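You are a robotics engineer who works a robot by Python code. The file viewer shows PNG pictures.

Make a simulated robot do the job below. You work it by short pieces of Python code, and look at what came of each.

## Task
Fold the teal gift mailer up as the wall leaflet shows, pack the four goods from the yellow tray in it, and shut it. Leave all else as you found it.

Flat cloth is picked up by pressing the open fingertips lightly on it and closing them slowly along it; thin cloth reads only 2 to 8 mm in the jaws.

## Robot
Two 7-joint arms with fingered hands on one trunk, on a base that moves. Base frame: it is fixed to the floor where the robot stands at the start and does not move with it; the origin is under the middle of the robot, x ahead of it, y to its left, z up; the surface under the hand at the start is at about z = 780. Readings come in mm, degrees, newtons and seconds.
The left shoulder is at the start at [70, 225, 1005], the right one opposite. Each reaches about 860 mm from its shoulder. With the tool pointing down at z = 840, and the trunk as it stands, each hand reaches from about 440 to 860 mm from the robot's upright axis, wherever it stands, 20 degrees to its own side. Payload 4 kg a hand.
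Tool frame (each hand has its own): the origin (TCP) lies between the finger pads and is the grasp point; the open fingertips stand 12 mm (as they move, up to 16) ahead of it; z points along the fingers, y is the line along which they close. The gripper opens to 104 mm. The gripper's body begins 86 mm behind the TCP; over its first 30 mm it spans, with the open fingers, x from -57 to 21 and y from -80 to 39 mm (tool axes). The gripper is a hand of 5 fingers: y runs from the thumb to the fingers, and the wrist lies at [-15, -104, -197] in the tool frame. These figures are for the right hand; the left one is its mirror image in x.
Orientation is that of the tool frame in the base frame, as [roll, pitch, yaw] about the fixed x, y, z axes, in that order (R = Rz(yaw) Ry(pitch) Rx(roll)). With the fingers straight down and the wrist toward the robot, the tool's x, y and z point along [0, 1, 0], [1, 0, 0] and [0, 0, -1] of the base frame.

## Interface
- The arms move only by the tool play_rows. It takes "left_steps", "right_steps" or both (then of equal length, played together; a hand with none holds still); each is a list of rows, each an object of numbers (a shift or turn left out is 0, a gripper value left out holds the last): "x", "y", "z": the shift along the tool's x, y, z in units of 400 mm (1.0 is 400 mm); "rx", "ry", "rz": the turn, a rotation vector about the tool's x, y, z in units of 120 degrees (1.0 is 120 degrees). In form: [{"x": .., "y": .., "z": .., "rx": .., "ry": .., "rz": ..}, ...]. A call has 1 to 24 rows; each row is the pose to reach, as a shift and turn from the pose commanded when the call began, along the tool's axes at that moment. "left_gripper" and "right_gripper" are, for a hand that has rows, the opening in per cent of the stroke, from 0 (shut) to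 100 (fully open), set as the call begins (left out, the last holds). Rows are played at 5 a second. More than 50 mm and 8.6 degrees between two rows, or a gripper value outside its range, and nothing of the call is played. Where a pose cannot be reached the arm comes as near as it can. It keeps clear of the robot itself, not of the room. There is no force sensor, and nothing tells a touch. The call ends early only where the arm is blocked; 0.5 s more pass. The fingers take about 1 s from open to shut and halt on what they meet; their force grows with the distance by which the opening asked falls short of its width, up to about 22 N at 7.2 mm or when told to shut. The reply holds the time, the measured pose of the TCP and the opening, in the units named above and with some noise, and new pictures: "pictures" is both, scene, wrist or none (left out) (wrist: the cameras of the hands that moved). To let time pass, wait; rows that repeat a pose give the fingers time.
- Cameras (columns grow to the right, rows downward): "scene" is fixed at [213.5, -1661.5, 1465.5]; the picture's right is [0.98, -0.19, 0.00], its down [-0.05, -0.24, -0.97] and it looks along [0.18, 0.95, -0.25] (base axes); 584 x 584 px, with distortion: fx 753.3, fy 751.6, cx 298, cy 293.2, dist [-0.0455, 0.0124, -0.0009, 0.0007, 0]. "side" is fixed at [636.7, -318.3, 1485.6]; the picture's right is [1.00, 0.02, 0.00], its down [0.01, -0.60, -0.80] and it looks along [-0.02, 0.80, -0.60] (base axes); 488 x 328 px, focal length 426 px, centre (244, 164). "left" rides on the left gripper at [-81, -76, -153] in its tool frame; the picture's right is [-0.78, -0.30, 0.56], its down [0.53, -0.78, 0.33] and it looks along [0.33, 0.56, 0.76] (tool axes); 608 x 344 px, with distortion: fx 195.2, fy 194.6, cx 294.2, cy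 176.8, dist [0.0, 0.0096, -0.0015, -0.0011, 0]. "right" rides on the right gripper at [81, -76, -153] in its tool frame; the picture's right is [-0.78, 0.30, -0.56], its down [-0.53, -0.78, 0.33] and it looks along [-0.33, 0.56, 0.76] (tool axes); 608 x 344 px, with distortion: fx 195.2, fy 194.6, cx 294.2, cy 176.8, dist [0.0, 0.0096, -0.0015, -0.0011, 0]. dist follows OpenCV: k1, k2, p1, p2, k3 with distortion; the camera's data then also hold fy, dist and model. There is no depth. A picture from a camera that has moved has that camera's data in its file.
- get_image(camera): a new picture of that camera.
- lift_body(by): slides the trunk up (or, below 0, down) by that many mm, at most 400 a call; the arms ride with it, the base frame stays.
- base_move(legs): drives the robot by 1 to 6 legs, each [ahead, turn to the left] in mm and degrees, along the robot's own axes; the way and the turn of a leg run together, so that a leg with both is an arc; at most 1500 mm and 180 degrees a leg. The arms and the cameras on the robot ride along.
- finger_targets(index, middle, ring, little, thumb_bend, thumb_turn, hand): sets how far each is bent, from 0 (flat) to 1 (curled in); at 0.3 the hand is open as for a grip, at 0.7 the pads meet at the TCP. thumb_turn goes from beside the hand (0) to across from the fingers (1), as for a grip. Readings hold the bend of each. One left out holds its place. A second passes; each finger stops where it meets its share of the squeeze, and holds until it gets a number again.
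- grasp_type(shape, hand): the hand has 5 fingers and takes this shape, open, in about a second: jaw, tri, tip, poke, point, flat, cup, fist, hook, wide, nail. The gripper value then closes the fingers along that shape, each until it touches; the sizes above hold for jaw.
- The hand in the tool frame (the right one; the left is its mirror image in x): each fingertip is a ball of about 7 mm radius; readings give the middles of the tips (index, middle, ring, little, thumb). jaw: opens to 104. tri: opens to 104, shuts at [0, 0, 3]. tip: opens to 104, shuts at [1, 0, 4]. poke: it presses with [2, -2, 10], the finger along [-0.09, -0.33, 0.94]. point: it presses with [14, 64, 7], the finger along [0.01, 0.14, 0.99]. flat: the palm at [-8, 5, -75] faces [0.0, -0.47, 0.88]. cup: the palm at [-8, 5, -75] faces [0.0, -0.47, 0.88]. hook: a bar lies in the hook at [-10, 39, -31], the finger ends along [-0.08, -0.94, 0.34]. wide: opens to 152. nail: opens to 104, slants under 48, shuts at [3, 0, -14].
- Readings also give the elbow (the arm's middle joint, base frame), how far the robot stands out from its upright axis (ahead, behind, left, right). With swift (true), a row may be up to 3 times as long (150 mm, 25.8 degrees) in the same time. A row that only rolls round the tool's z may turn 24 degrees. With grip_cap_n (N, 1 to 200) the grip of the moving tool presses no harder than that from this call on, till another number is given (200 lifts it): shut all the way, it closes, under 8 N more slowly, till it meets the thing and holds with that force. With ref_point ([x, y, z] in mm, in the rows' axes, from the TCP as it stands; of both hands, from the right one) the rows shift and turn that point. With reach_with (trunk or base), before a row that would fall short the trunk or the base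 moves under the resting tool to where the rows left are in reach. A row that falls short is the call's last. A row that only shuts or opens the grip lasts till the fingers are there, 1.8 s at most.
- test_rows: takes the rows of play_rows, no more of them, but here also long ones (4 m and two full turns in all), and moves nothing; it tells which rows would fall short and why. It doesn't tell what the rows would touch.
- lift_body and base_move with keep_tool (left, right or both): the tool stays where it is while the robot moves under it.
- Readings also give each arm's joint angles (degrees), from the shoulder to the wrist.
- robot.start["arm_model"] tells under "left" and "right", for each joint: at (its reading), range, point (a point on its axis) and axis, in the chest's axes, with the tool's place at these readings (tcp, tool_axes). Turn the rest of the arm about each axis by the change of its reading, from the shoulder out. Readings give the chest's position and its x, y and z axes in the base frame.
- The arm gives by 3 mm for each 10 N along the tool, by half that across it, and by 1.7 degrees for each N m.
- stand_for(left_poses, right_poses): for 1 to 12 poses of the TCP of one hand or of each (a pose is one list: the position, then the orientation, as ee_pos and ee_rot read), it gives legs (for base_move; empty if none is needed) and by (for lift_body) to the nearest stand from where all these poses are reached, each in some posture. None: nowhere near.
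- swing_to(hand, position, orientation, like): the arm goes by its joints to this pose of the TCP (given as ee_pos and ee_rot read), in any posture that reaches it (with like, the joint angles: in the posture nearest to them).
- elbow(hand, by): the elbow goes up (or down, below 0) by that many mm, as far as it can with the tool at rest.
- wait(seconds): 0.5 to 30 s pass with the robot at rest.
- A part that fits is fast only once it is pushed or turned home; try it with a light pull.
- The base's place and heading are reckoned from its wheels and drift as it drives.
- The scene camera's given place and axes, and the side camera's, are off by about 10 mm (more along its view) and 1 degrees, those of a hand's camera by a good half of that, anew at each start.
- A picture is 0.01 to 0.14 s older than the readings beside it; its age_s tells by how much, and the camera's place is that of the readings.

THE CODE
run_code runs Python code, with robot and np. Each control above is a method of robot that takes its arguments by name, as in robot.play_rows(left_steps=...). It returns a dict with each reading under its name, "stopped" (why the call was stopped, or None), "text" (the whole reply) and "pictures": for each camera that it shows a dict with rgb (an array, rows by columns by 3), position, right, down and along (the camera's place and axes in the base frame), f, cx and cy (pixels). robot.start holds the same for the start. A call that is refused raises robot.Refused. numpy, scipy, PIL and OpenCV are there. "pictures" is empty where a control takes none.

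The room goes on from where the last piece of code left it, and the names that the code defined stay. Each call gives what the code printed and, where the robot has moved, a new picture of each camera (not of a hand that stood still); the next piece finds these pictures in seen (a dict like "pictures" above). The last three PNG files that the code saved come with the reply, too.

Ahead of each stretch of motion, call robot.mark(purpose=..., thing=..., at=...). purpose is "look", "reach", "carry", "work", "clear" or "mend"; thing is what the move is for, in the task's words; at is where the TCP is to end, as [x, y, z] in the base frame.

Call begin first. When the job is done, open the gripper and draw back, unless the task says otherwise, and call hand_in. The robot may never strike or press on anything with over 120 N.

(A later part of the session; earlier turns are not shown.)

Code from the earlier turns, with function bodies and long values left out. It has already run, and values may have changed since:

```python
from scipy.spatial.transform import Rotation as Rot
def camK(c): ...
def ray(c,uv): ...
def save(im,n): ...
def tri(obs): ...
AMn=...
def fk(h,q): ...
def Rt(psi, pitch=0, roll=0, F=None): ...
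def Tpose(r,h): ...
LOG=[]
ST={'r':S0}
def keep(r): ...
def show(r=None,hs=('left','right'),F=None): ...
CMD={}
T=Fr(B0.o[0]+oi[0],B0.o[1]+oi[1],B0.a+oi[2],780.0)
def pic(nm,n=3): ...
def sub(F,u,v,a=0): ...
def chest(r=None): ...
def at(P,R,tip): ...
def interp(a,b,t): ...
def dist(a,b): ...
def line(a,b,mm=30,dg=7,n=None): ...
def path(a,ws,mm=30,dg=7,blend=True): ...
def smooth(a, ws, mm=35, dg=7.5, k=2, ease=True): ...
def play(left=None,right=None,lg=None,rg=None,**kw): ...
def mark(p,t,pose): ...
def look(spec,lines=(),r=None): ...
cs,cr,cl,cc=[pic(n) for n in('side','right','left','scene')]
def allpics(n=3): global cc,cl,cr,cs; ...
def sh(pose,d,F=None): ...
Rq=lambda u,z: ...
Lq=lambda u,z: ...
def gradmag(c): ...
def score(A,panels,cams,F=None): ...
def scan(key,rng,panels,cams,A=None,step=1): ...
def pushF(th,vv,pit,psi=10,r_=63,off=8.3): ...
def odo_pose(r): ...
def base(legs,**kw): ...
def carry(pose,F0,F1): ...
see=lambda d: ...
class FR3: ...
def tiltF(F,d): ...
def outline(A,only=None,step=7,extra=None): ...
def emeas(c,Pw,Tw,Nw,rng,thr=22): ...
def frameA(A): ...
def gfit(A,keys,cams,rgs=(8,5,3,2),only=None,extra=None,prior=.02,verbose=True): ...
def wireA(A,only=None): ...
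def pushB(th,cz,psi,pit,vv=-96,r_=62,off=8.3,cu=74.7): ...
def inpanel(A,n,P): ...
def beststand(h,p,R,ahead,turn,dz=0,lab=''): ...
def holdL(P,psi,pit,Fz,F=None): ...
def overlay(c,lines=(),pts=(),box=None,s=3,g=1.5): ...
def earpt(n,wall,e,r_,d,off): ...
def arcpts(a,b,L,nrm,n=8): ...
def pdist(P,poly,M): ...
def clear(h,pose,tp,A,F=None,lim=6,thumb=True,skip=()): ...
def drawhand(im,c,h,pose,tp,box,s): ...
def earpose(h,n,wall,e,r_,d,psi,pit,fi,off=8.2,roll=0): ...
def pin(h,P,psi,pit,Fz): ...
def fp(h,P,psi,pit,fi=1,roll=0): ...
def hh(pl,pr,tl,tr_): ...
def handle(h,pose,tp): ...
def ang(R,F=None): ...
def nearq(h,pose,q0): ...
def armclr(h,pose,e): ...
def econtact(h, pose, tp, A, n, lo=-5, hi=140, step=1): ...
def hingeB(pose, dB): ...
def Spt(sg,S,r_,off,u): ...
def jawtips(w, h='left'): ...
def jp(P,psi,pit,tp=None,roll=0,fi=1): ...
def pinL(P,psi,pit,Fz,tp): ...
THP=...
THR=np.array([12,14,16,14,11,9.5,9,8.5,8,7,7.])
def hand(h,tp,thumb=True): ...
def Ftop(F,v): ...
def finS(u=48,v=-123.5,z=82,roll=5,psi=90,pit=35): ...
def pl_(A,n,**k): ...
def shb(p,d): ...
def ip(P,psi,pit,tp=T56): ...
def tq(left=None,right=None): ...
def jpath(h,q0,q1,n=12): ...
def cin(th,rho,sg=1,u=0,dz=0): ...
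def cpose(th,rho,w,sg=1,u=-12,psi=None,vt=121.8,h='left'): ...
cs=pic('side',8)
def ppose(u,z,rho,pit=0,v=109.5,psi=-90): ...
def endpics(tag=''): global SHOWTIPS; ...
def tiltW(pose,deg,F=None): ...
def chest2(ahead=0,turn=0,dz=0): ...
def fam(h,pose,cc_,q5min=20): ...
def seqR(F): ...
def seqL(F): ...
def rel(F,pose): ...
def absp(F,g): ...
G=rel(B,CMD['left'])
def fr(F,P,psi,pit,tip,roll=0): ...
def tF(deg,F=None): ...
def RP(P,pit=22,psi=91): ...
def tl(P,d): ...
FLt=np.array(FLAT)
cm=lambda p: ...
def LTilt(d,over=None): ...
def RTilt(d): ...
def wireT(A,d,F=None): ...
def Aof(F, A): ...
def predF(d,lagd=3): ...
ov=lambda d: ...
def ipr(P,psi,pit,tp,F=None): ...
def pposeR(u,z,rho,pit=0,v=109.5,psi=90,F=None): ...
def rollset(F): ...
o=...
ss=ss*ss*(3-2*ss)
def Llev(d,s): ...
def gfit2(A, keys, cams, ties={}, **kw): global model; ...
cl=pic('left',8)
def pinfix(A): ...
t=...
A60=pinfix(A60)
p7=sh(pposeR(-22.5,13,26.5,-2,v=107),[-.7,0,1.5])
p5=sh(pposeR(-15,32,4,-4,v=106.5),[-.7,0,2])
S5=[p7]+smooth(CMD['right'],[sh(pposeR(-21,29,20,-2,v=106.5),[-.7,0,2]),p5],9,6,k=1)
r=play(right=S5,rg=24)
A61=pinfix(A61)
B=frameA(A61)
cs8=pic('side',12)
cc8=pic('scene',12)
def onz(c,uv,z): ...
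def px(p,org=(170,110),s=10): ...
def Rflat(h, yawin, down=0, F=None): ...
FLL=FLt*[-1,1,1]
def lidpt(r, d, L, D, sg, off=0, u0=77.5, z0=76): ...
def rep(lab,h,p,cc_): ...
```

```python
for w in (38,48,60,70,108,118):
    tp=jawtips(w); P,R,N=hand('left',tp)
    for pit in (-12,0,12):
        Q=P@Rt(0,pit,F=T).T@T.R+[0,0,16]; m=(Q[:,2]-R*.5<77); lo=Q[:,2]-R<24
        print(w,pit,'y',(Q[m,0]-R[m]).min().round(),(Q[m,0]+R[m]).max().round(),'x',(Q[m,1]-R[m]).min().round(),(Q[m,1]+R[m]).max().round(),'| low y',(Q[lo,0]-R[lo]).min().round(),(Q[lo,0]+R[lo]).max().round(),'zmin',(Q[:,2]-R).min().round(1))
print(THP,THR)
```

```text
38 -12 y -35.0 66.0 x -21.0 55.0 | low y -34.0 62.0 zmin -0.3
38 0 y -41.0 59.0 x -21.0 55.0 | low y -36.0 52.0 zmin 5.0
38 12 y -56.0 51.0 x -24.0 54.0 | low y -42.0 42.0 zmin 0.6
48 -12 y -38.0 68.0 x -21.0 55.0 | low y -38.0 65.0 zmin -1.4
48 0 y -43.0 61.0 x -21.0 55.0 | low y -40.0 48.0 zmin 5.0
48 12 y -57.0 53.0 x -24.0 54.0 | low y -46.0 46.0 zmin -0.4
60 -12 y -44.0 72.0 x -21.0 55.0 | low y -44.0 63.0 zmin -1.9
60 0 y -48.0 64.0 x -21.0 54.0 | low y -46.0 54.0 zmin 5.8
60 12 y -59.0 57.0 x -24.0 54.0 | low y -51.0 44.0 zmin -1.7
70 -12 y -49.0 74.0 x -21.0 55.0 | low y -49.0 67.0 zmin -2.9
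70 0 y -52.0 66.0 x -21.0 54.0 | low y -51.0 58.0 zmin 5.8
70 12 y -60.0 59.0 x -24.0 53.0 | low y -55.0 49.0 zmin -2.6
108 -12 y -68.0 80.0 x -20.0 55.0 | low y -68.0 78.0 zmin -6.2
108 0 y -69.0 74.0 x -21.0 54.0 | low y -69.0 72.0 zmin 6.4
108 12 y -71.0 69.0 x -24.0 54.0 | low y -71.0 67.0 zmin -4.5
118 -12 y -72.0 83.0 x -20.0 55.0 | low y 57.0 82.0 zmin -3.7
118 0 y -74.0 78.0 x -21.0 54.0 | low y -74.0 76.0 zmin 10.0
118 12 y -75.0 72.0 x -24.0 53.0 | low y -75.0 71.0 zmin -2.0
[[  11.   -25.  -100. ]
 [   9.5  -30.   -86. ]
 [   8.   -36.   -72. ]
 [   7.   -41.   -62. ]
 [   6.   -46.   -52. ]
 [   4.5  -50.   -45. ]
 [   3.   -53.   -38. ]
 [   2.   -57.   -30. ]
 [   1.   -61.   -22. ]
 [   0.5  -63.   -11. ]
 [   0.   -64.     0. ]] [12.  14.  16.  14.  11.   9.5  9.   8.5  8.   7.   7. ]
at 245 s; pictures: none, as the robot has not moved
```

```python
print([k for k in ST['r'] if k!='text'])
l0,r0=CMD['left'],CMD['right']
up=lambda p,z:(p[0]+[0,0,z],p[1])
r0b=sh(r0,[0,-1,0])
mark('reach','right side wall of the mailer',r0b)
r=play(right=[r0b]*3,rg=0,grip_cap_n=14); show()
if r['right_grip_width']<16:
    mark('carry','mailer',up(r0b,12))
    r=play(left=[up(l0,5),up(l0,12)],right=[up(r0b,5),up(r0b,12)]); show()
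    lagT={h:(Tpose(r,h)[1].T@(CMD[h][0]-Tpose(r,h)[0]),Tpose(r,h)[1].T@CMD[h][1]) for h in CMD}
    c,Rc=chest(); robot.mark(purpose='carry',thing='mailer',at=[round(float(v)) for v in CMD['right'][0]+235*Rc[:,0]])
    before={h:Tpose(r,h) for h in CMD}
    r=keep(robot.base_move(legs=[[235,0]])); print(r['text'])
    for h in CMD:
        p,R=Tpose(r,h); CMD[h]=(p+R@lagT[h][0],R@lagT[h][1])
    show(F=T)
```

```text
['stopped', 'time_s', 'left_ee_pos', 'left_ee_rot', 'left_grip_width', 'left_shape', 'left_bend', 'left_fingertips', 'left_joint angles', 'left_elbow', 'right_ee_pos', 'right_ee_rot', 'right_grip_width', 'right_shape', 'right_bend', 'right_fingertips', 'right_joint angles', 'right_elbow', "right joints allow a turn about the tool's z of", 'trunk travel left (down, up)', 'robot x, y, heading', 'stands out', 'chest position', 'chest axes', 'pictures']
t 245.7 stopped None
left tcp [ -9.5 110.   29.4] lag [ 1.6 -2.  -0. ] rot [0.2 0.1 0.3] grip 6.4 bend [0.68, 0.67, 0.7, 0.71, 0.68, 1.0] 
   tips [[-18.0, 101.7, 23.6], [-0.1, 100.6, 21.1], [17.9, 98.5, 25.4], [33.5, 97.7, 35.4], [-10.2, 119.6, 30.1]] 
   q [65.9, 21.8, -85.1, 54.4, 96.1, -76.1, -84.9] elb [-265.  200.  340.]
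right tcp [ -19.7 -108.4   30.8] lag [-0.2  0.4 -3.3] rot [-0.4  0.5  0. ] grip 14.4 bend [0.66, 0.65, 0.67, 0.67, 0.63, 1.0] 
   tips [[-25.9, -97.5, 27.1], [-8.8, -95.6, 24.2], [8.3, -97.3, 27.8], [23.6, -94.8, 38.8], [-20.4, -124.9, 28.7]] 
   q [65.1, 34.4, -97.2, 92.7, 77.2, -38.5, -9.0] elb [ -33. -486.  348.]
t 246.8 stopped None
left tcp [-11.1 110.8  41.2] lag [ 0.  -1.1 -0.2] rot [0.5 0.  0.4] grip 6.2 bend [0.68, 0.67, 0.69, 0.71, 0.69, 1.0] 
   tips [[-18.7, 101.8, 34.8], [-1.6, 101.5, 32.9], [16.3, 99.4, 37.2], [31.9, 98.6, 47.2], [-10.5, 119.1, 41.1]] 
   q [66.7, 22.9, -84.8, 56.6, 96.0, -77.0, -83.4] elb [-269.  206.  345.]
right tcp [ -18.2 -109.2   40.5] lag [ 1.3 -0.4 -5.6] rot [-0.3  0.5  0.2] grip 5.7 bend [0.7, 0.69, 0.7, 0.71, 0.67, 1.0] 
   tips [[-24.7, -100.9, 37.3], [-7.6, -101.6, 34.8], [9.4, -101.0, 37.6], [24.6, -102.8, 47.7], [-19.2, -120.8, 38.5]] 
   q [66.0, 34.8, -96.8, 93.9, 77.5, -39.6, -8.5] elb [ -33. -487.  348.]
time_s: 249.0
left_ee_pos: [573.1, 611.2, 821.8]
left_ee_rot: [-164.0, 5.4, 5.7]
left_grip_width: 6.2
left_shape: wide
left_bend: [0.68, 0.67, 0.69, 0.71, 0.69, 1.0]
left_fingertips: [[-6.6, 11.0, 4.1], [10.6, 10.6, 4.6], [28.2, 10.1, -1.4], [42.8, 7.0, -12.4], [0.2, -7.9, 2.4]]
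left_joint angles: [66.6, 22.8, -84.7, 56.3, 96.2, -77.0, -83.7]
left_elbow: [300.8, 668.0, 1126.4]
right_ee_pos: [597.7, 394.5, 820.7]
right_ee_rot: [-175.6, -4.6, -172.1]
right_grip_width: 5.0
right_shape: wide
right_bend: [0.7, 0.69, 0.7, 0.71, 0.67, 1.0]
right_fingertips: [[6.3, 8.5, 3.1], [-11.0, 8.1, 4.3], [-26.8, 8.1, -0.5], [-42.7, 6.0, -13.0], [-0.4, -12.2, 2.7]]
right_joint angles: [66.1, 34.9, -96.7, 94.0, 77.6, -39.6, -8.5]
right_elbow: [641.3, 14.7, 1129.9]
trunk travel left (down, up): [-740.0, 200.0]
robot x, y, heading: [159.5, 200.0, 29.7]
stands out: [671.0, 270.0, 404.0, 467.0]
chest position: [161.3, 200.8, 1243.8]
chest axes: [[0.8681, 0.4963, -0.0013], [-0.4963, 0.8681, 0.0], [0.0011, 0.0007, 1.0]]
t 249.0 stopped None
left tcp [136.8 204.6  41.8] lag [-0.  -1.1 -0.2] rot [ 0.5 -0.   0.4] grip 6.2 bend [0.68, 0.67, 0.69, 0.71, 0.69, 1.0] 
   tips [[128.8, 195.9, 35.5], [145.8, 194.8, 33.5], [163.7, 191.9, 37.7], [179.2, 190.4, 47.7], [137.8, 212.8, 41.7]] 
   q [66.6, 22.8, -84.7, 56.3, 96.2, -77.0, -83.7] elb [-119.  313.  346.]
right tcp [119.3 -12.8  40.7] lag [ 1.3 -0.5 -5.6] rot [-0.3  0.5  0.2] grip 5.0 bend [0.7, 0.69, 0.7, 0.71, 0.67, 1.0] 
   tips [[113.2, -4.2, 37.5], [130.3, -5.6, 34.9], [146.5, -6.2, 38.4], [163.2, -8.2, 49.7], [118.9, -25.1, 38.9]] 
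   q [66.1, 34.9, -96.7, 94.0, 77.6, -39.6, -8.5] elb [  89. -394.  350.]
at 249 s; pictures: scene, right, left, side
```

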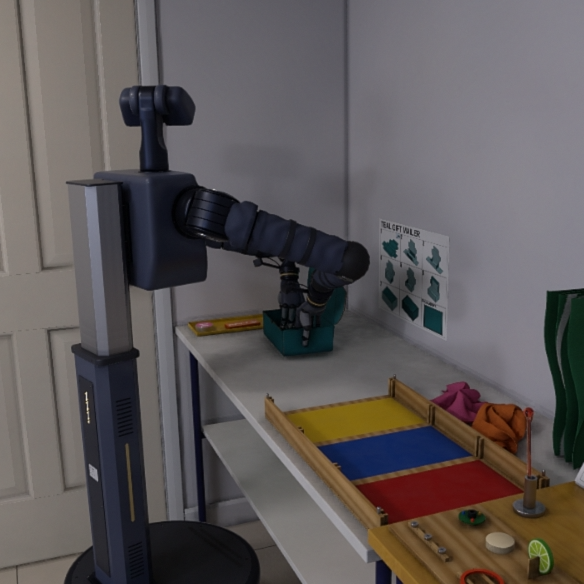

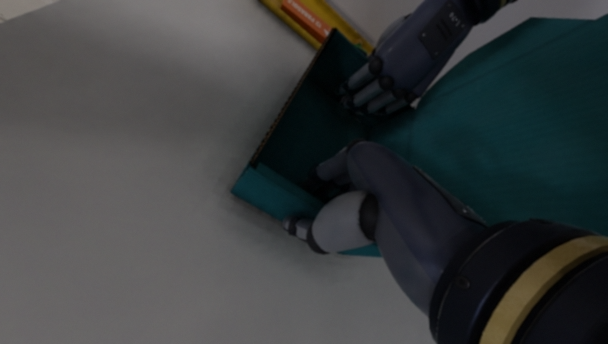

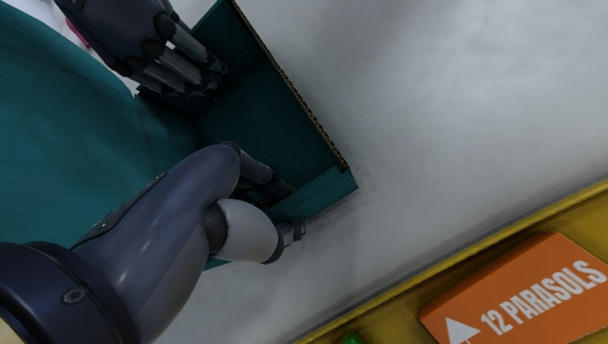

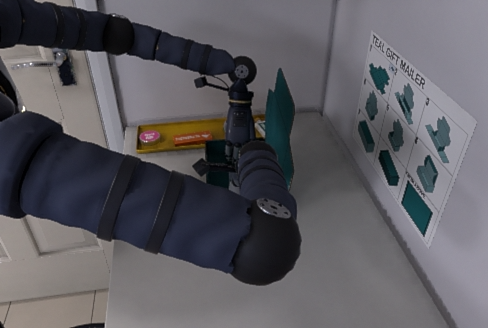

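```python
cl_a=pic('left',6); cs_a=pic('side',8); r_a=ST['r']
def rigid2(P0,P1):
    a=P0.mean(0);b=P1.mean(0); d0=P0[1]-P0[0]; d1=P1[1]-P1[0]; an=np.degrees(np.arctan2(d1[1],d1[0])-np.arctan2(d0[1],d0[0])); return a,b,an
a_,b_,an=rigid2(np.array([before[h][0] for h in('left','right')]),np.array([Tpose(ST['r'],h)[0] for h in('left','right')]))
o=b_+Rot.from_euler('z',an,degrees=True).apply(B.o-a_); u0,v0=T.l(o)[:2]; y0=B.a-T.a+an; print(u0,v0,y0)
Bc=sub(T,u0,v0,y0); G={h:rel(Bc,CMD[h]) for h in CMD}
ss=[.05,.17,.34,.53,.72,.87,.96,1,1]; zz=[0,0,0,0,-1,-3,-7,-11,-13]
tg=(200,20,14)
sq={h:[absp(sub(T,u0+(tg[0]-u0)*s,v0+(tg[1]-v0)*s,y0+(tg[2]-y0)*s),(G[h][0]+[0,0,z],G[h][1])) for s,z in zip(ss,zz)] for h in CMD}
t=tq(left=sq['left'],right=sq['right']); print(t)
if 'every row' in t:
    mark('carry','mailer',sq['left'][-1])
    r=play(left=sq['left'],right=sq['right']); B=sub(T,*tg); show()
    allpics()
```

```text
Traceback (most recent call last):
  File "code211", line 5, in <module>
    o=b_+Rot.from_euler('z',an,degrees=True).apply(B.o-a_); u0,v0=T.l(o)[:2]; y0=B.a-T.a+an; print(u0,v0,y0)
                                                                                 ^^^
AttributeError: 'FR3' object has no attribute 'a'
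at 249 s; pictures: none, as the robot has not moved
```

```python
y0=A61['yaw']+an; print(u0,v0,y0)
Bc=sub(T,u0,v0,y0); G={h:rel(Bc,CMD[h]) for h in CMD}; print({h:G[h][0].round(1) for h in G})
ss=[.05,.17,.34,.53,.72,.87,.96,1,1]; zz=[0,0,0,0,-1,-3,-7,-11,-13]
tg=(200,20,14)
sq={h:[absp(sub(T,u0+(tg[0]-u0)*s,v0+(tg[1]-v0)*s,y0+(tg[2]-y0)*s),(G[h][0]+[0,0,z],G[h][1])) for s,z in zip(ss,zz)] for h in CMD}
t=tq(left=sq['left'],right=sq['right']); print(t)
if 'every row' in t:
    mark('carry','mailer',sq['left'][-1])
    r=play(left=sq['left'],right=sq['right']); B=sub(T,*tg); show()
    allpics()
```

```text
142.70303067485338 94.3983695229878 -2.7365658340440135
{'left': array([-11.2, 110.9,  42. ]), 'right': array([ -19.5, -107.8,   46.3])}
every row is in reach
t 251.0 stopped None
left tcp [-12.9 112.   31.6] lag [-1.8  1.   2.6] rot [ 0.2 -0.4  0.6] grip 6.2 bend [0.68, 0.67, 0.69, 0.71, 0.69, 1.0] 
   tips [[-20.5, 102.8, 25.3], [-3.4, 102.6, 23.4], [14.6, 100.7, 27.8], [30.1, 100.0, 37.9], [-13.0, 121.5, 31.2]] 
   q [64.5, 15.1, -83.5, 54.8, 91.7, -69.0, -62.0] elb [-229.  318.  328.]
right tcp [ -19.  -106.7   35.4] lag [0.6 1.1 2.1] rot [0.  0.3 0.6] grip 4.3 bend [0.7, 0.69, 0.7, 0.71, 0.67, 1.0] 
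   tips [[-25.5, -98.4, 32.2], [-9.7, -98.7, 30.3], [8.6, -99.5, 32.6], [24.1, -100.5, 43.9], [-19.2, -117.5, 32.5]] 
   q [63.1, 36.3, -86.7, 71.5, 106.0, -55.4, -61.7] elb [-214. -381.  341.]
at 251 s; pictures: scene, right, left, side
```

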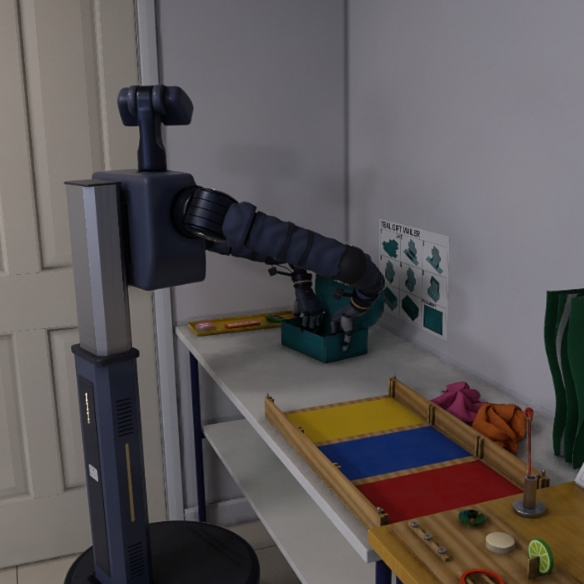

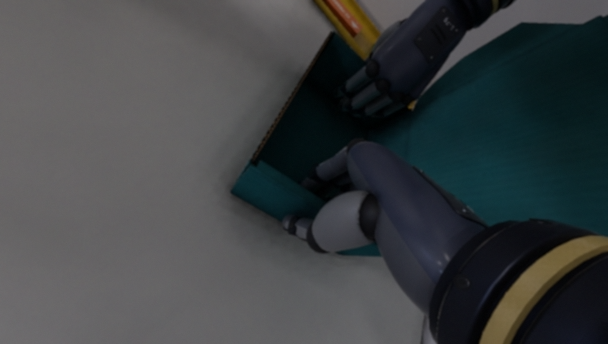

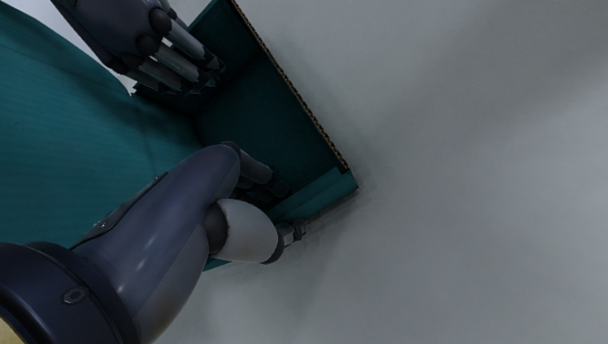

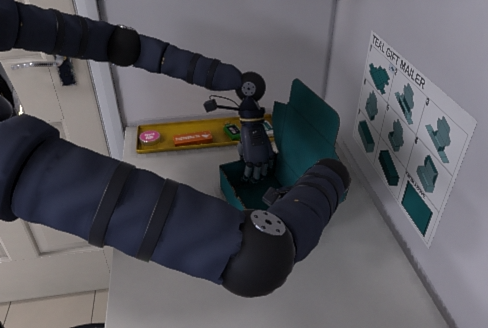

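```python
A62={**A61,'u':200,'v':20,'yaw':14,'B':87.5,'F':89}
Af=gfit(A62,['u','v','yaw','B'],[cs,cc],rgs=(8,5,3,2)); Ah=gfit(A62,['u','v','yaw','B'],[cl,cr],rgs=(8,5,3,2))
SHOWTIPS=True
look([('side',(190,60,370,230),6,2),('scene',(260,250,410,380),7,2.2),('left',(100,0,400,300),3.4,2.2)],wireA(A62))
```

```text
u=196.6±0.4 v=21.0±0.7 yaw=13.5±0.1 B=85.2±0.1 n [87, 53] med 0.26
u=194.4±0.2 v=17.7±0.2 yaw=13.2±0.1 B=84.6±0.1 n [25, 37] med 0.55
at 251 s; pictures: a.png, b.png, c.png
```

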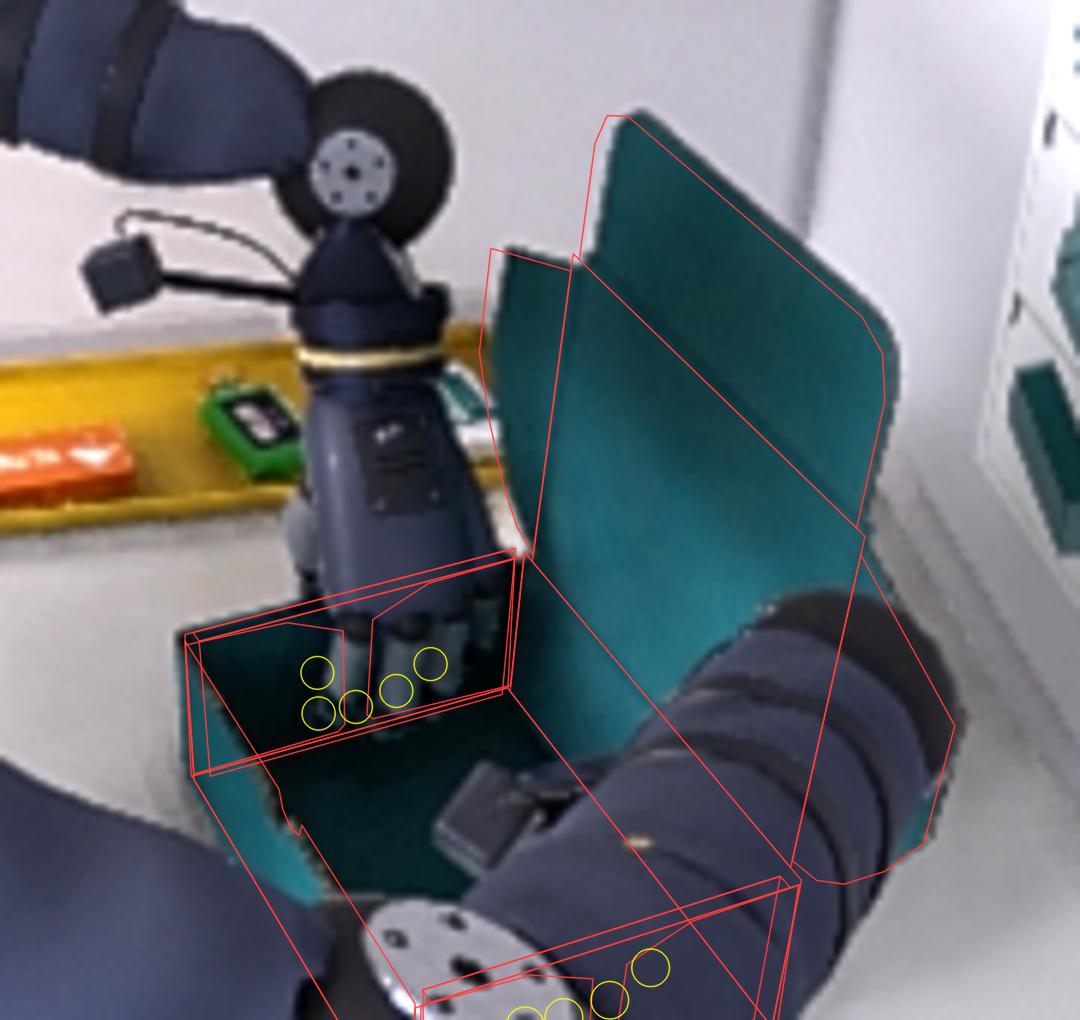

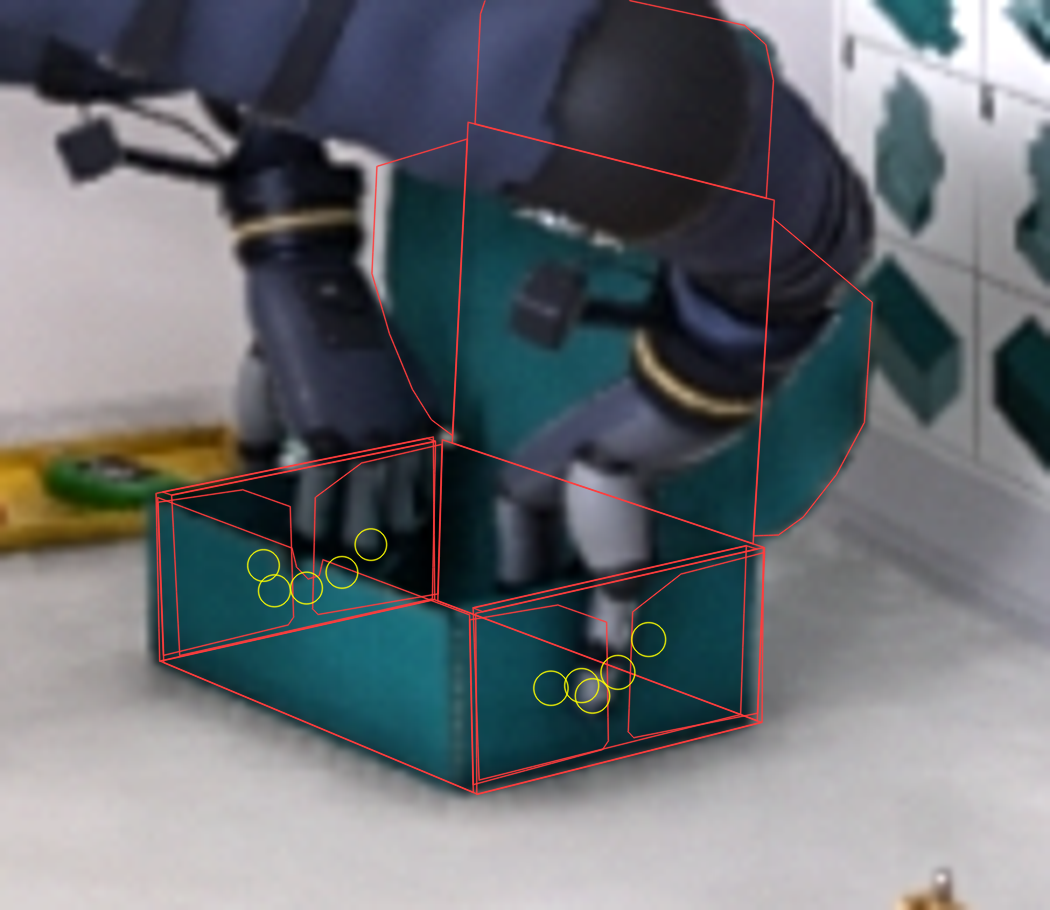

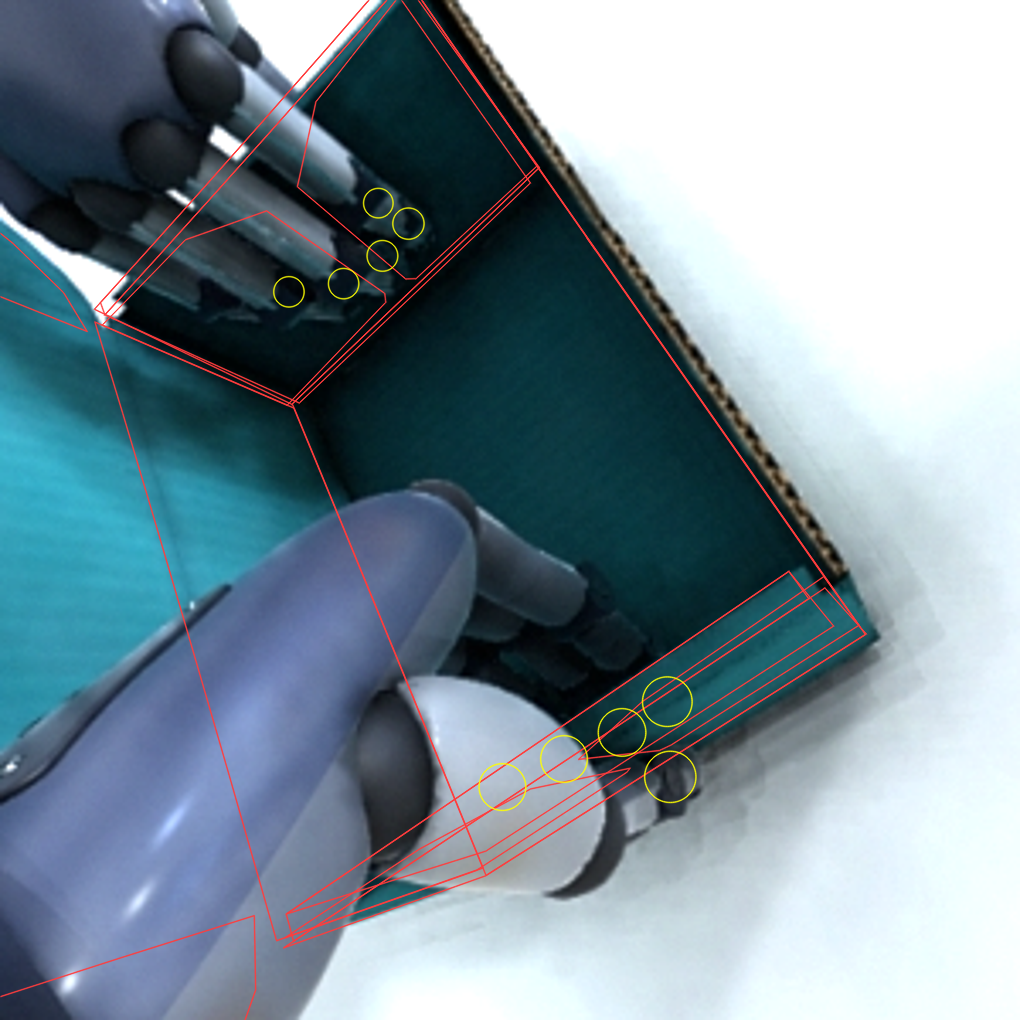

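```python
A62={**Af}; B=frameA(A62)
save(overlay(cl_a,[],[],(300,160,608,344),4,1.6),'a.png')
save(overlay(cs_a,[],[],(130,112,220,158),13,1.6),'b.png')
save(overlay(cs8,[],[],(218,110,286,148),17,1.6),'c.png')
print(T.l(camK(cl_a)[3]).round(),T.l(camK(cs8)[3]).round())
```

```text
[ 73. 238. 209.] [  24. -707.  711.]
at 251 s; pictures: a.png, b.png, c.png
```

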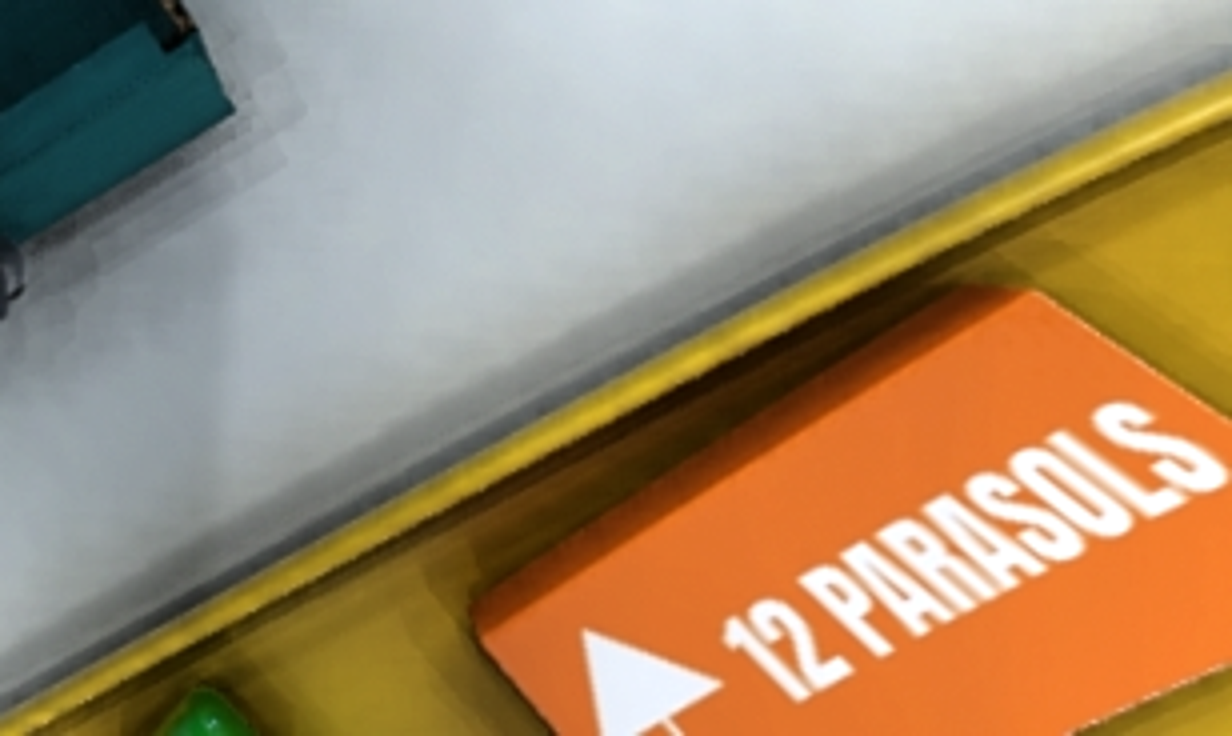

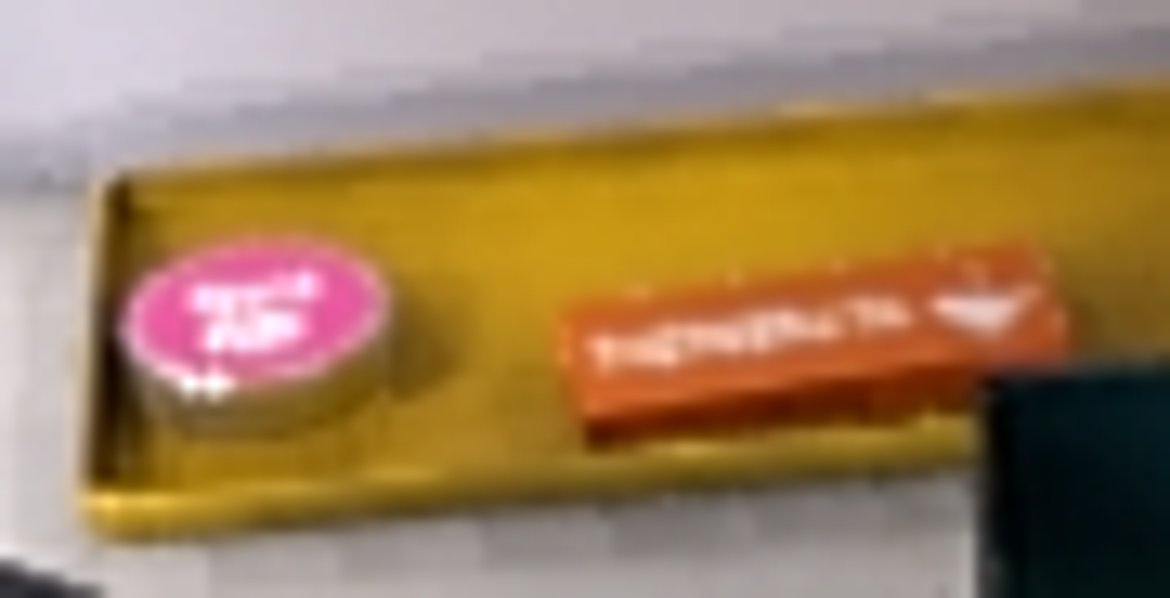

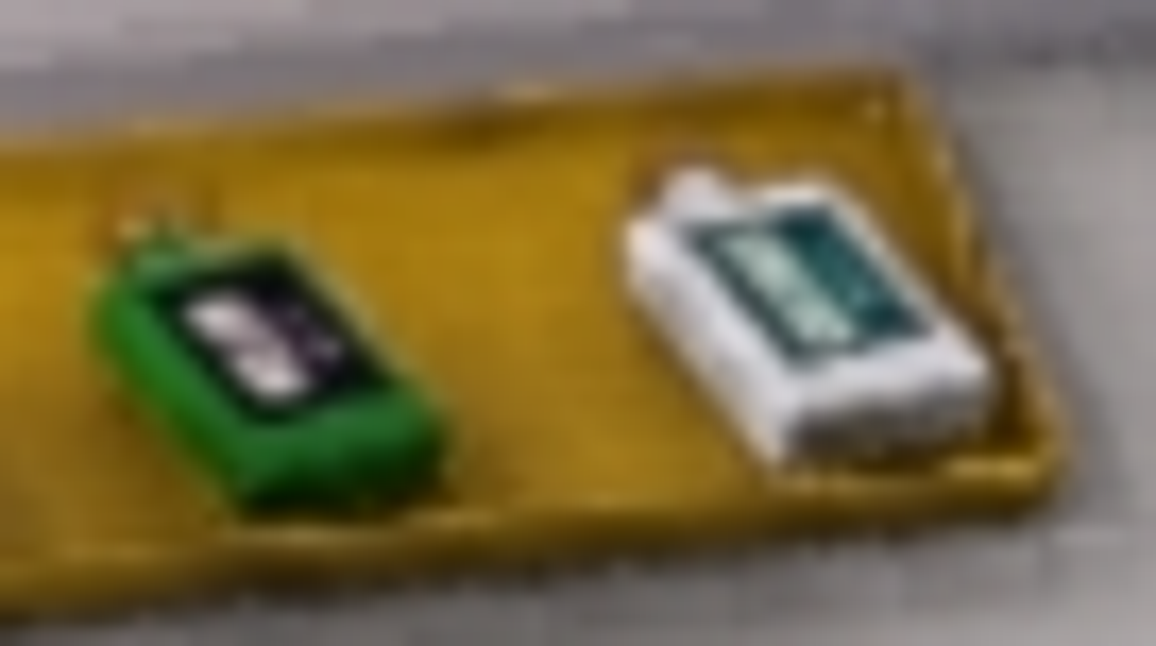

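```python
pa=lambda p:px(p,(300,160),4); pb=lambda p:px(p,(130,112),13); pc=lambda p:px(p,(218,110),17)
for a,b in(((1035,290),(585,420)),((478,632),(1068,345)),((722,686),(930,305))):
    p,e=tri([(cl_a,pa(a)),(cs_a,pb(b))]); print(T.l(p).round(1),e)
for z in(2,3,4): print('bottom',onz(cl_a,pa([(962,283),(470,600)]),z).round(1).tolist())
for z in(18,20,22,24): print('top',onz(cl_a,pa([(1035,290),(478,632),(1232,425),(1070,736),(1232,662)]),z).round(1).tolist())
for z in(8,10,12,14): print('rim',z,onz(cl_a,pa([(100,675),(600,405),(1150,125)]),z)[:,1].round(1),onz(cs_a,pb([(130,505),(880,440)]),z)[:,:2].round(1).tolist(),onz(cs8,pc([(800,485),(1030,470),(1045,420),(925,130)]),z)[:,:2].round(1).tolist())
print('rim foot',onz(cs_a,pb([(130,542),(880,478)]),0).round(1).tolist())
for z in(20,23,26): Q=onz(cs_a,pb([(122,330),(390,298),(265,233),(245,392)]),z); print('tin',Q[:,:2].round().tolist(),Q.mean(0).round(1))
print('tin foot',onz(cs_a,pb([(255,438)]),3).round(1),'tray left rim',onz(cs_a,pb([(98,190),(82,490)]),12).round(1).tolist())
for nm,P in(('green label',[(140,292),(285,250),(400,385),(262,428)]),('white label',[(680,232),(825,197),(940,330),(800,367)])):
    Q=onz(cs8,pc(P),21); print(nm,Q[:,:2].round().tolist(),Q.mean(0).round(1),np.degrees(np.arctan2(*((Q[0]+Q[1]-Q[2]-Q[3])[[1,0]]))).round(1)-90)
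```

```text
[-10.3 311.3  16.5] [array([-1.7,  0.1]), array([-0.2, -0.1])]
[ 97.3 321.5  16.9] [array([-0.6,  0.4]), array([-0.2,  0. ])]
[ 68.2 341.6  17.8] [array([-0.8,  0.2]), array([-0.2, -0. ])]
bottom [[-10.6, 311.8, 2.0], [96.0, 322.6, 2.0]]
bottom [[-10.2, 311.5, 3.0], [95.9, 322.2, 3.0]]
bottom [[-9.8, 311.1, 4.0], [95.8, 321.8, 4.0]]
top [[-10.3, 311.0, 18.0], [96.6, 321.0, 18.0], [-12.5, 334.4, 18.0], [33.4, 360.0, 18.0], [11.3, 357.4, 18.0]]
top [[-9.4, 310.2, 20.0], [96.3, 320.1, 20.0], [-11.7, 333.4, 20.0], [33.9, 358.7, 20.0], [12.0, 356.2, 20.0]]
top [[-8.5, 309.5, 22.0], [96.1, 319.2, 22.0], [-10.8, 332.4, 22.0], [34.3, 357.4, 22.0], [12.6, 354.9, 22.0]]
top [[-7.7, 308.7, 24.0], [95.9, 318.3, 24.0], [-9.9, 331.4, 24.0], [34.7, 356.1, 24.0], [13.3, 353.7, 24.0]]
rim 8 [301.5 301.4 300.9] [[-109.0, 306.8], [53.9, 304.4]] [[252.4, 309.1], [292.8, 307.0], [298.9, 321.8], [299.1, 420.6]]
rim 10 [300.9 300.8 300.3] [[-108.7, 304.0], [53.8, 301.5]] [[251.8, 306.2], [292.0, 304.1], [298.1, 318.9], [298.3, 417.4]]
rim 12 [300.3 300.2 299.7] [[-108.3, 301.1], [53.8, 298.6]] [[251.1, 303.3], [291.2, 301.2], [297.3, 316.0], [297.5, 414.1]]
rim 14 [299.6 299.5 299. ] [[-107.9, 298.2], [53.7, 295.8]] [[250.5, 300.4], [290.5, 298.3], [296.5, 313.1], [296.7, 410.9]]
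rim foot [[-110.2, 304.3, 0.0], [53.1, 301.2, -0.0]]
tin [[-110.0, 358.0], [-51.0, 361.0], [-79.0, 393.0], [-83.0, 329.0]] [-81.  360.3  20. ]
tin [[-110.0, 353.0], [-51.0, 357.0], [-79.0, 388.0], [-83.0, 324.0]] [-80.5 355.7  23. ]
tin [[-109.0, 349.0], [-51.0, 352.0], [-78.0, 384.0], [-82.0, 320.0]] [-80.1 351.   26. ]
tin foot [[-83.2 335.5   3. ]] tray left rim [[-119.3, 431.2, 12.0], [-118.7, 308.5, 12.0]]
green label [[145.0, 369.0], [173.0, 379.0], [186.0, 332.0], [161.0, 323.0]] [166.2 350.7  21. ] 16.900000000000006
white label [[243.0, 373.0], [271.0, 380.0], [282.0, 334.0], [256.0, 326.0]] [263.1 353.2  21. ] 14.0
at 251 s; pictures: none, as the robot has not moved
```

```python
print(AMn['left']['rng'].tolist())
def jac(h,q):
    p,R,pts,ax=fk(h,q); J=np.zeros((6,7))
    for i in range(7): J[:3,i]=np.cross(ax[i],p-pts[i])/1000; J[3:,i]=ax[i]
    return p,R,pts,J
def track(h,q,poses,cc_=None,w=np.ones(7),kn=0,qc=None):
    c,Rc=cc_ or chest(); q=np.array(q,float); lo,hi=AMn[h]['rng'].T; out=[]
    for P,Rr in poses:
        P=Rc.T@(P-c); Rr=Rc.T@Rr
        for it in range(4):
            p,R,pts,J=jac(h,q); e=np.r_[(P-p)/1000,Rot.from_matrix(Rr@R.T).as_rotvec()]
            Jw=J/w; Jp=(Jw.T@np.linalg.inv(Jw@Jw.T+1e-6*np.eye(6)))/w[:,None]
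            dq=Jp@e
            if kn and it==0: dq+=(np.eye(7)-Jp@J)@np.radians(((lo+hi)/2 if qc is None else qc)-q)*kn
            q=np.clip(q+np.degrees(dq),lo,hi)
        p,R,pts,J=jac(h,q); out.append((q.copy(),c+Rc@pts[3],np.linalg.norm(P-p)))
    return out
segs=[]
for a,b in zip(LOG[:-1],LOG[1:]):
    for h in('left','right'):
        if np.linalg.norm(np.array(a['robot x, y, heading'])-b['robot x, y, heading'])>2 or abs(a['chest position'][2]-b['chest position'][2])>8: continue
        d,g=dist(Tpose(a,h),Tpose(b,h))
        if (d>40 or g>15) and g<70: segs.append((h,a,b))
print(len(segs))
for h,a,b in segs[-22:]:
    ps=line(Tpose(a,h),Tpose(b,h),15,4); res=[]
    for kn in(0,.02,.1):
        o=track(h,a[h+'_joint angles'],ps,chest(b),kn=kn)[-1]; res.append(round(np.linalg.norm(o[1]-b[h+'_elbow'])))
    print(h,b['time_s'],len(ps),res,np.round(b[h+'_joint angles']).astype(int))
```

```text
[[-66.0, 170.0], [-23.0, 147.0], [-147.0, 147.0], [2.0, 144.0], [-164.0, 164.0], [-115.0, 115.0], [-172.0, 172.0]]
75
left 171.4 11 [187, 184, 105] [-30  22  33 109 119 -64 -86]
left 173.3 6 [4, 11, 48] [-14  20  25  97 118 -63 -90]
left 176.4 11 [3, 17, 44] [ 19  32  -4  84 118 -85 -77]
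left 178.5 7 [2, 5, 20] [ 33  31 -20  82 104 -94 -75]
left 186.2 5 [12, 12, 11] [  44   34  -39   84   93 -102  -58]
left 194.0 5 [5, 5, 7] [ 39  40 -36  98  85 -92 -53]
left 202.1 5 [2, 3, 7] [ 39  40 -37  98  84 -92 -52]
left 209.7 4 [4, 5, 8] [ 41  30 -46  73  80 -88 -82]
right 209.7 10 [4, 28, 101] [ 10  54 -50  96 119 -32 -90]
right 213.1 5 [2, 15, 63] [ 19  52 -59 101 106 -26 -72]
left 215.0 8 [18, 21, 28] [  57   25  -65   91   65 -103  -55]
left 216.9 7 [33, 34, 38] [  76   10  -91   89   70 -112  -32]
left 219.4 4 [10, 12, 20] [  85   -6 -104   80   78 -115  -25]
right 219.4 11 [33, 15, 115] [ -41   27    7  109  141  -38 -122]
left 223.1 16 [4, 28, 75] [ 66  22 -85  54  96 -76 -85]
right 223.1 5 [2, 24, 101] [ -31   22    2  104  138  -34 -122]
right 226.2 7 [4, 27, 123] [ -22   30  -14  113  131  -16 -111]
right 230.5 5 [2, 20, 91] [   0   35  -32  102  128  -22 -100]
right 232.2 7 [4, 49, 134] [ 43  45 -79  98 106 -13 -56]
right 244.6 6 [4, 29, 99] [ 65  34 -97  93  77 -38  -9]
left 251.0 6 [5, 12, 59] [ 64  15 -84  55  92 -69 -62]
right 251.0 8 [6, 16, 73] [ 63  36 -87  72 106 -55 -62]
at 251 s; pictures: none, as the robot has not moved
```

```python
def dense(a,ps): return path(a,ps,12,3)
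def sim(h,q,a,ps,lab='',cc_=None):
    D=dense(a,ps); o=track(h,q,D,cc_); lo,hi=AMn[h]['rng'].T
    Q=np.array([x[0] for x in o]); E=T.l(np.array([x[1] for x in o])); mg=np.minimum(Q-lo,hi-Q)
    s=f"{lab:10s} q {Q[-1].round().astype(int)} mg {mg.min():.0f}(j{mg.min(0).argmin()+1}) |q6|min {np.abs(Q[:,5]).min():.0f} err {max(x[2] for x in o):.1f} elb {E[-1].round()} vmax {E[:,1].max():.0f} zmin {E[:,2].min():.0f}"
    if h=='left': s+=f" clr {np.min([armclr(h,p,x[1]) for p,x in zip(D,o)],0)}"
    print(s); return Q[-1]
TT=lambda P,psi,pit=0:(T.w(P),Rt(psi,pit,F=T)); BB=lambda P,psi,pit=0:(B.w(P),Rt(psi,pit,F=B))
def bot(c,ps,s=-2): return [c[0]-s*np.sin(np.radians(ps)),c[1]+s*np.cos(np.radians(ps))]
gG=bot((166,349),17); gW=bot((263,351),14)
def togo(Pb,psib,Pt,psit,z1=108,z2=75):  # from inside the box to over a good
    a=BB([Pb[0],Pb[1],z1],psib); b=TT([*Pt,z2],psit); m=interp(a,b,.5); m=(m[0]+[0,0,(z1-z2)/2+8]+B.R@[-12,0,0],m[1]); return [a,m,b]
q=np.array(ST['r']['left_joint angles']); a=CMD['left']
plan=[('green',(-12,112),-90,gG,17,(-14,58),-90),('white',(-14,58),-90,gW,14,(-14,2),-90),('tin',(-14,2),-90,(-81.5,366),65,(-7,-62),0),('carton',(-7,-62),0,(41.3,338.3),5.4,(-14,25),-90)]
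for nm,P0,s0,Pt,st,P1,s1 in plan:
    ps=smooth(a,togo(P0,s0,Pt,st)+[TT([*Pt,14],st)],30,7,k=1); q=sim('left',q,a,ps,'to '+nm); a=ps[-1]
    ps=smooth(a,togo(P1,s1,Pt,st,z2=80)[::-1]+[BB([*P1,15],s1)],30,7,k=1); q=sim('left',q,a,ps,'  place'); a=ps[-1]
flap0={h:at(B.w(lidpt(90,65,-5,0,sg,u0=81)+[15,3*sg,0]),Rflat(h,30,0,B),tp[1]) for h,sg,tp in(('left',1,FLL),('right',-1,FLt))}
ps=smooth(a,[BB([-14,25,115],-90),sh(flap0['left'],[-40,30,30]),flap0['left']],30,7,k=1); q=sim('left',q,a,ps,'flap0')
RWAIT=sh(flap0['right'],[-35,-45,0]); r0=CMD['right']
ps=smooth(r0,[sh(r0,[0,0,75]),sh(interp(sh(r0,[0,0,75]),RWAIT,.5),[-15,-30,15]),RWAIT],30,7,k=1); print(len(ps)); qr=sim('right',ST['r']['right_joint angles'],r0,ps,'wait')
```

```text
to green   q [ 52  42 -74  74  40 -43  44] mg 39(j2) |q6|min 43 err 0.0 elb [-228.  379.  310.] vmax 402 zmin 310 clr [51  6]
  place    q [ 57  17 -78  59  97 -57 -68] mg 40(j2) |q6|min 44 err 0.0 elb [-122.  278.  296.] vmax 399 zmin 296 clr [52  9]
to white   q [ 62  23 -78  40  60 -35  21] mg 38(j4) |q6|min 35 err 0.0 elb [-131.  311.  321.] vmax 367 zmin 300 clr [123  41]
  place    q [ 58  10 -79  55  96 -55 -64] mg 33(j2) |q6|min 36 err 0.0 elb [-102.  243.  296.] vmax 360 zmin 296 clr [130  48]
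to tin     q [ 30  68 -72 117  15 -77 112] mg 16(j4) |q6|min 48 err 0.0 elb [-379.  423.  345.] vmax 431 zmin 299 clr [ 19 -23]
  place    q [ 52   0 -84  70  17 -70  74] mg 15(j6) |q6|min 70 err 0.0 elb [-101.  181.  264.] vmax 431 zmin 264 clr [ 18 -23]
to carton  q [ 45  63 -79  98  37 -34  45] mg 23(j2) |q6|min 34 err 0.0 elb [-331.  424.  349.] vmax 432 zmin 267 clr [ 30 -24]
  place    q [ 59  14 -82  57  99 -55 -66] mg 37(j2) |q6|min 35 err 0.0 elb [-107.  261.  302.] vmax 434 zmin 302 clr [ 34 -26]
flap0      q [ 26  40 -46  82 160 -28 -25] mg 3(j5) |q6|min 27 err 0.0 elb [-298.  347.  236.] vmax 375 zmin 236 clr [-10  33]
21
wait       q [ -1  51 -21  95 164 -29 -30] mg 0(j5) |q6|min 29 err 3.2 elb [-117. -543.  249.] vmax -406 zmin 249
at 251 s; pictures: none, as the robot has not moved
```

```python
def nullmove(h,q,dz,cc_=None):
    c,Rc=cc_ or chest(); q=np.array(q,float); p0,R0,pts,J=jac(h,q); z0=(Rc@pts[3])[2]; pose=(c+Rc@p0,Rc@R0)
    for i in range(300):
        p,R,pts,J=jac(h,q); z=(Rc@pts[3])[2]
        if abs(z-z0)>=abs(dz): break
        n=np.linalg.svd(J)[2][-1]; s=np.sign(((Rc@jac(h,q+n)[2][3])[2]-z)*dz); q=track(h,q+s*n*1.5,[pose],cc_)[0][0]
    return q
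def route(q,a,plan,cc_=None,up={},ccs={}):
    for nm,P0,s0,Pt,st,P1,s1 in plan:
        if nm in ccs: cc_=ccs[nm]; q=track('left',q,[a]*5,cc_)[-1][0]
        if nm in up: q=nullmove('left',q,up[nm],cc_); print('   raised',q.round())
        ps=smooth(a,togo(P0,s0,Pt,st)+[TT([*Pt,14],st)],30,7,k=1); q=sim('left',q,a,ps,'to '+nm,cc_); a=ps[-1]
        ps=smooth(a,togo(P1,s1,Pt,st,z2=80)[::-1]+[BB([*P1,15],s1)],30,7,k=1); q=sim('left',q,a,ps,'  place',cc_); a=ps[-1]
    return q,a
q0=np.array(ST['r']['left_joint angles'])
for dz in (50,90):
    print('== elbow up',dz); route(q0,CMD['left'],plan,up={'green':dz})
print('== trunk up for the near goods'); route(q0,CMD['left'],plan,up={'green':30},ccs={'tin':chest2(0,0,160)})
```

```text
== elbow up 50
   raised [  76.   14. -108.   55.  115.  -58.  -65.]
to green   q [  76   41 -116   74   44  -29   69] mg 22(j3) |q6|min 21 err 0.0 elb [-182.  388.  395.] vmax 404 zmin 381 clr [142   4]
  place    q [  69   17 -101   59  120  -47  -73] mg 22(j3) |q6|min 21 err 0.0 elb [-99. 287. 345.] vmax 404 zmin 345 clr [145   4]
to white   q [  78   20 -129   40   99  -19   27] mg 14(j3) |q6|min 19 err 0.0 elb [-97. 305. 385.] vmax 366 zmin 351 clr [203  42]
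  place    q [  69   10 -102   55  119  -45  -69] mg 13(j3) |q6|min 19 err 0.0 elb [-80. 250. 342.] vmax 353 zmin 342 clr [219  55]
to tin     q [  64   67 -113  117   19  -73  125] mg 16(j4) |q6|min 19 err 0.0 elb [-331.  438.  396.] vmax 443 zmin 348 clr [ 48 -35]
  place    q [  67   -1 -107   70   32  -63   91] mg 17(j4) |q6|min 63 err 0.0 elb [-61. 187. 333.] vmax 443 zmin 333 clr [ 51 -35]
to carton  q [  72   61 -114   98   29  -27   67] mg 22(j2) |q6|min 27 err 0.0 elb [-291.  434.  403.] vmax 440 zmin 337 clr [ 77 -32]
  place    q [  70   13 -103   57  121  -45  -71] mg 17(j3) |q6|min 19 err 0.0 elb [-86. 266. 348.] vmax 441 zmin 348 clr [ 80 -33]
== elbow up 90
   raised [  84.    9. -129.   55.  138.  -50.  -72.]
to green   q [ 105   22 -147   87  164   21  -27] mg 0(j3) |q6|min 1 err 278.3 elb [-103.  318.  530.] vmax 368 zmin 422 clr [240  40]
  place    q [  79   14 -123   59  147  -39  -84] mg 0(j3) |q6|min 0 err 281.0 elb [-75. 275. 391.] vmax 343 zmin 391 clr [248  65]
to white   q [  81   17 -141   40  114  -15   23] mg 0(j3) |q6|min 7 err 77.4 elb [-86. 295. 398.] vmax 331 zmin 398 clr [234  70]
  place    q [  70   10 -105   55  122  -44  -70] mg 0(j3) |q6|min 13 err 1.8 elb [-77. 250. 348.] vmax 346 zmin 348 clr [235  62]
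to tin     q [  68   67 -117  117   19  -72  127] mg 7(j3) |q6|min 8 err 0.0 elb [-325.  438.  402.] vmax 444 zmin 354 clr [ 52 -36]
  place    q [  69   -2 -109   70   34  -62   92] mg 17(j4) |q6|min 62 err 0.0 elb [-57. 185. 341.] vmax 443 zmin 341 clr [ 55 -35]
to carton  q [  75   61 -118   98   27  -26   70] mg 21(j2) |q6|min 26 err 0.0 elb [-286.  434.  409.] vmax 440 zmin 346 clr [ 82 -32]
  place    q [  71   13 -106   57  124  -44  -72] mg 6(j3) |q6|min 10 err 0.0 elb [-83. 265. 353.] vmax 440 zmin 353 clr [ 85 -32]
== trunk up for the near goods
   raised [ 71.  15. -99.  55. 105. -62. -63.]
to green   q [ 66  43 -98  74  43 -35  58] mg 39(j2) |q6|min 33 err 0.0 elb [-205.  390.  359.] vmax 410 zmin 359 clr [100  -2]
  place    q [ 64  18 -92  59 111 -51 -70] mg 41(j2) |q6|min 34 err 0.0 elb [-109.  286.  326.] vmax 408 zmin 326 clr [102   0]
to white   q [  70   23 -105   40   78  -27   27] mg 38(j4) |q6|min 27 err 0.0 elb [-115.  315.  356.] vmax 373 zmin 331 clr [172  35]
  place    q [ 65  11 -93  55 109 -49 -66] mg 34(j2) |q6|min 27 err 0.0 elb [-88. 250. 325.] vmax 365 zmin 325 clr [183  43]
to tin     q [ -66  -23 -147    2 -164 -115  172] mg 0(j1) |q6|min 115 err 1129.5 elb [-576. -106.  518.] vmax -106 zmin 518 clr [150 130]
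  place    q [ -66  -23 -147    2 -164 -115  172] mg 0(j1) |q6|min 115 err 1125.5 elb [-576. -106.  518.] vmax -106 zmin 518 clr [151 130]
to carton  q [ -66  -23 -147    2 -164 -115  172] mg 0(j1) |q6|min 115 err 1183.7 elb [-576. -106.  518.] vmax -106 zmin 518 clr [152  65]
  place    q [ -66  -23 -147    2 -164 -115  172] mg 0(j1) |q6|min 115 err 1179.9 elb [-576. -106.  518.] vmax -106 zmin 518 clr [153  65]
at 251 s; pictures: none, as the robot has not moved
```

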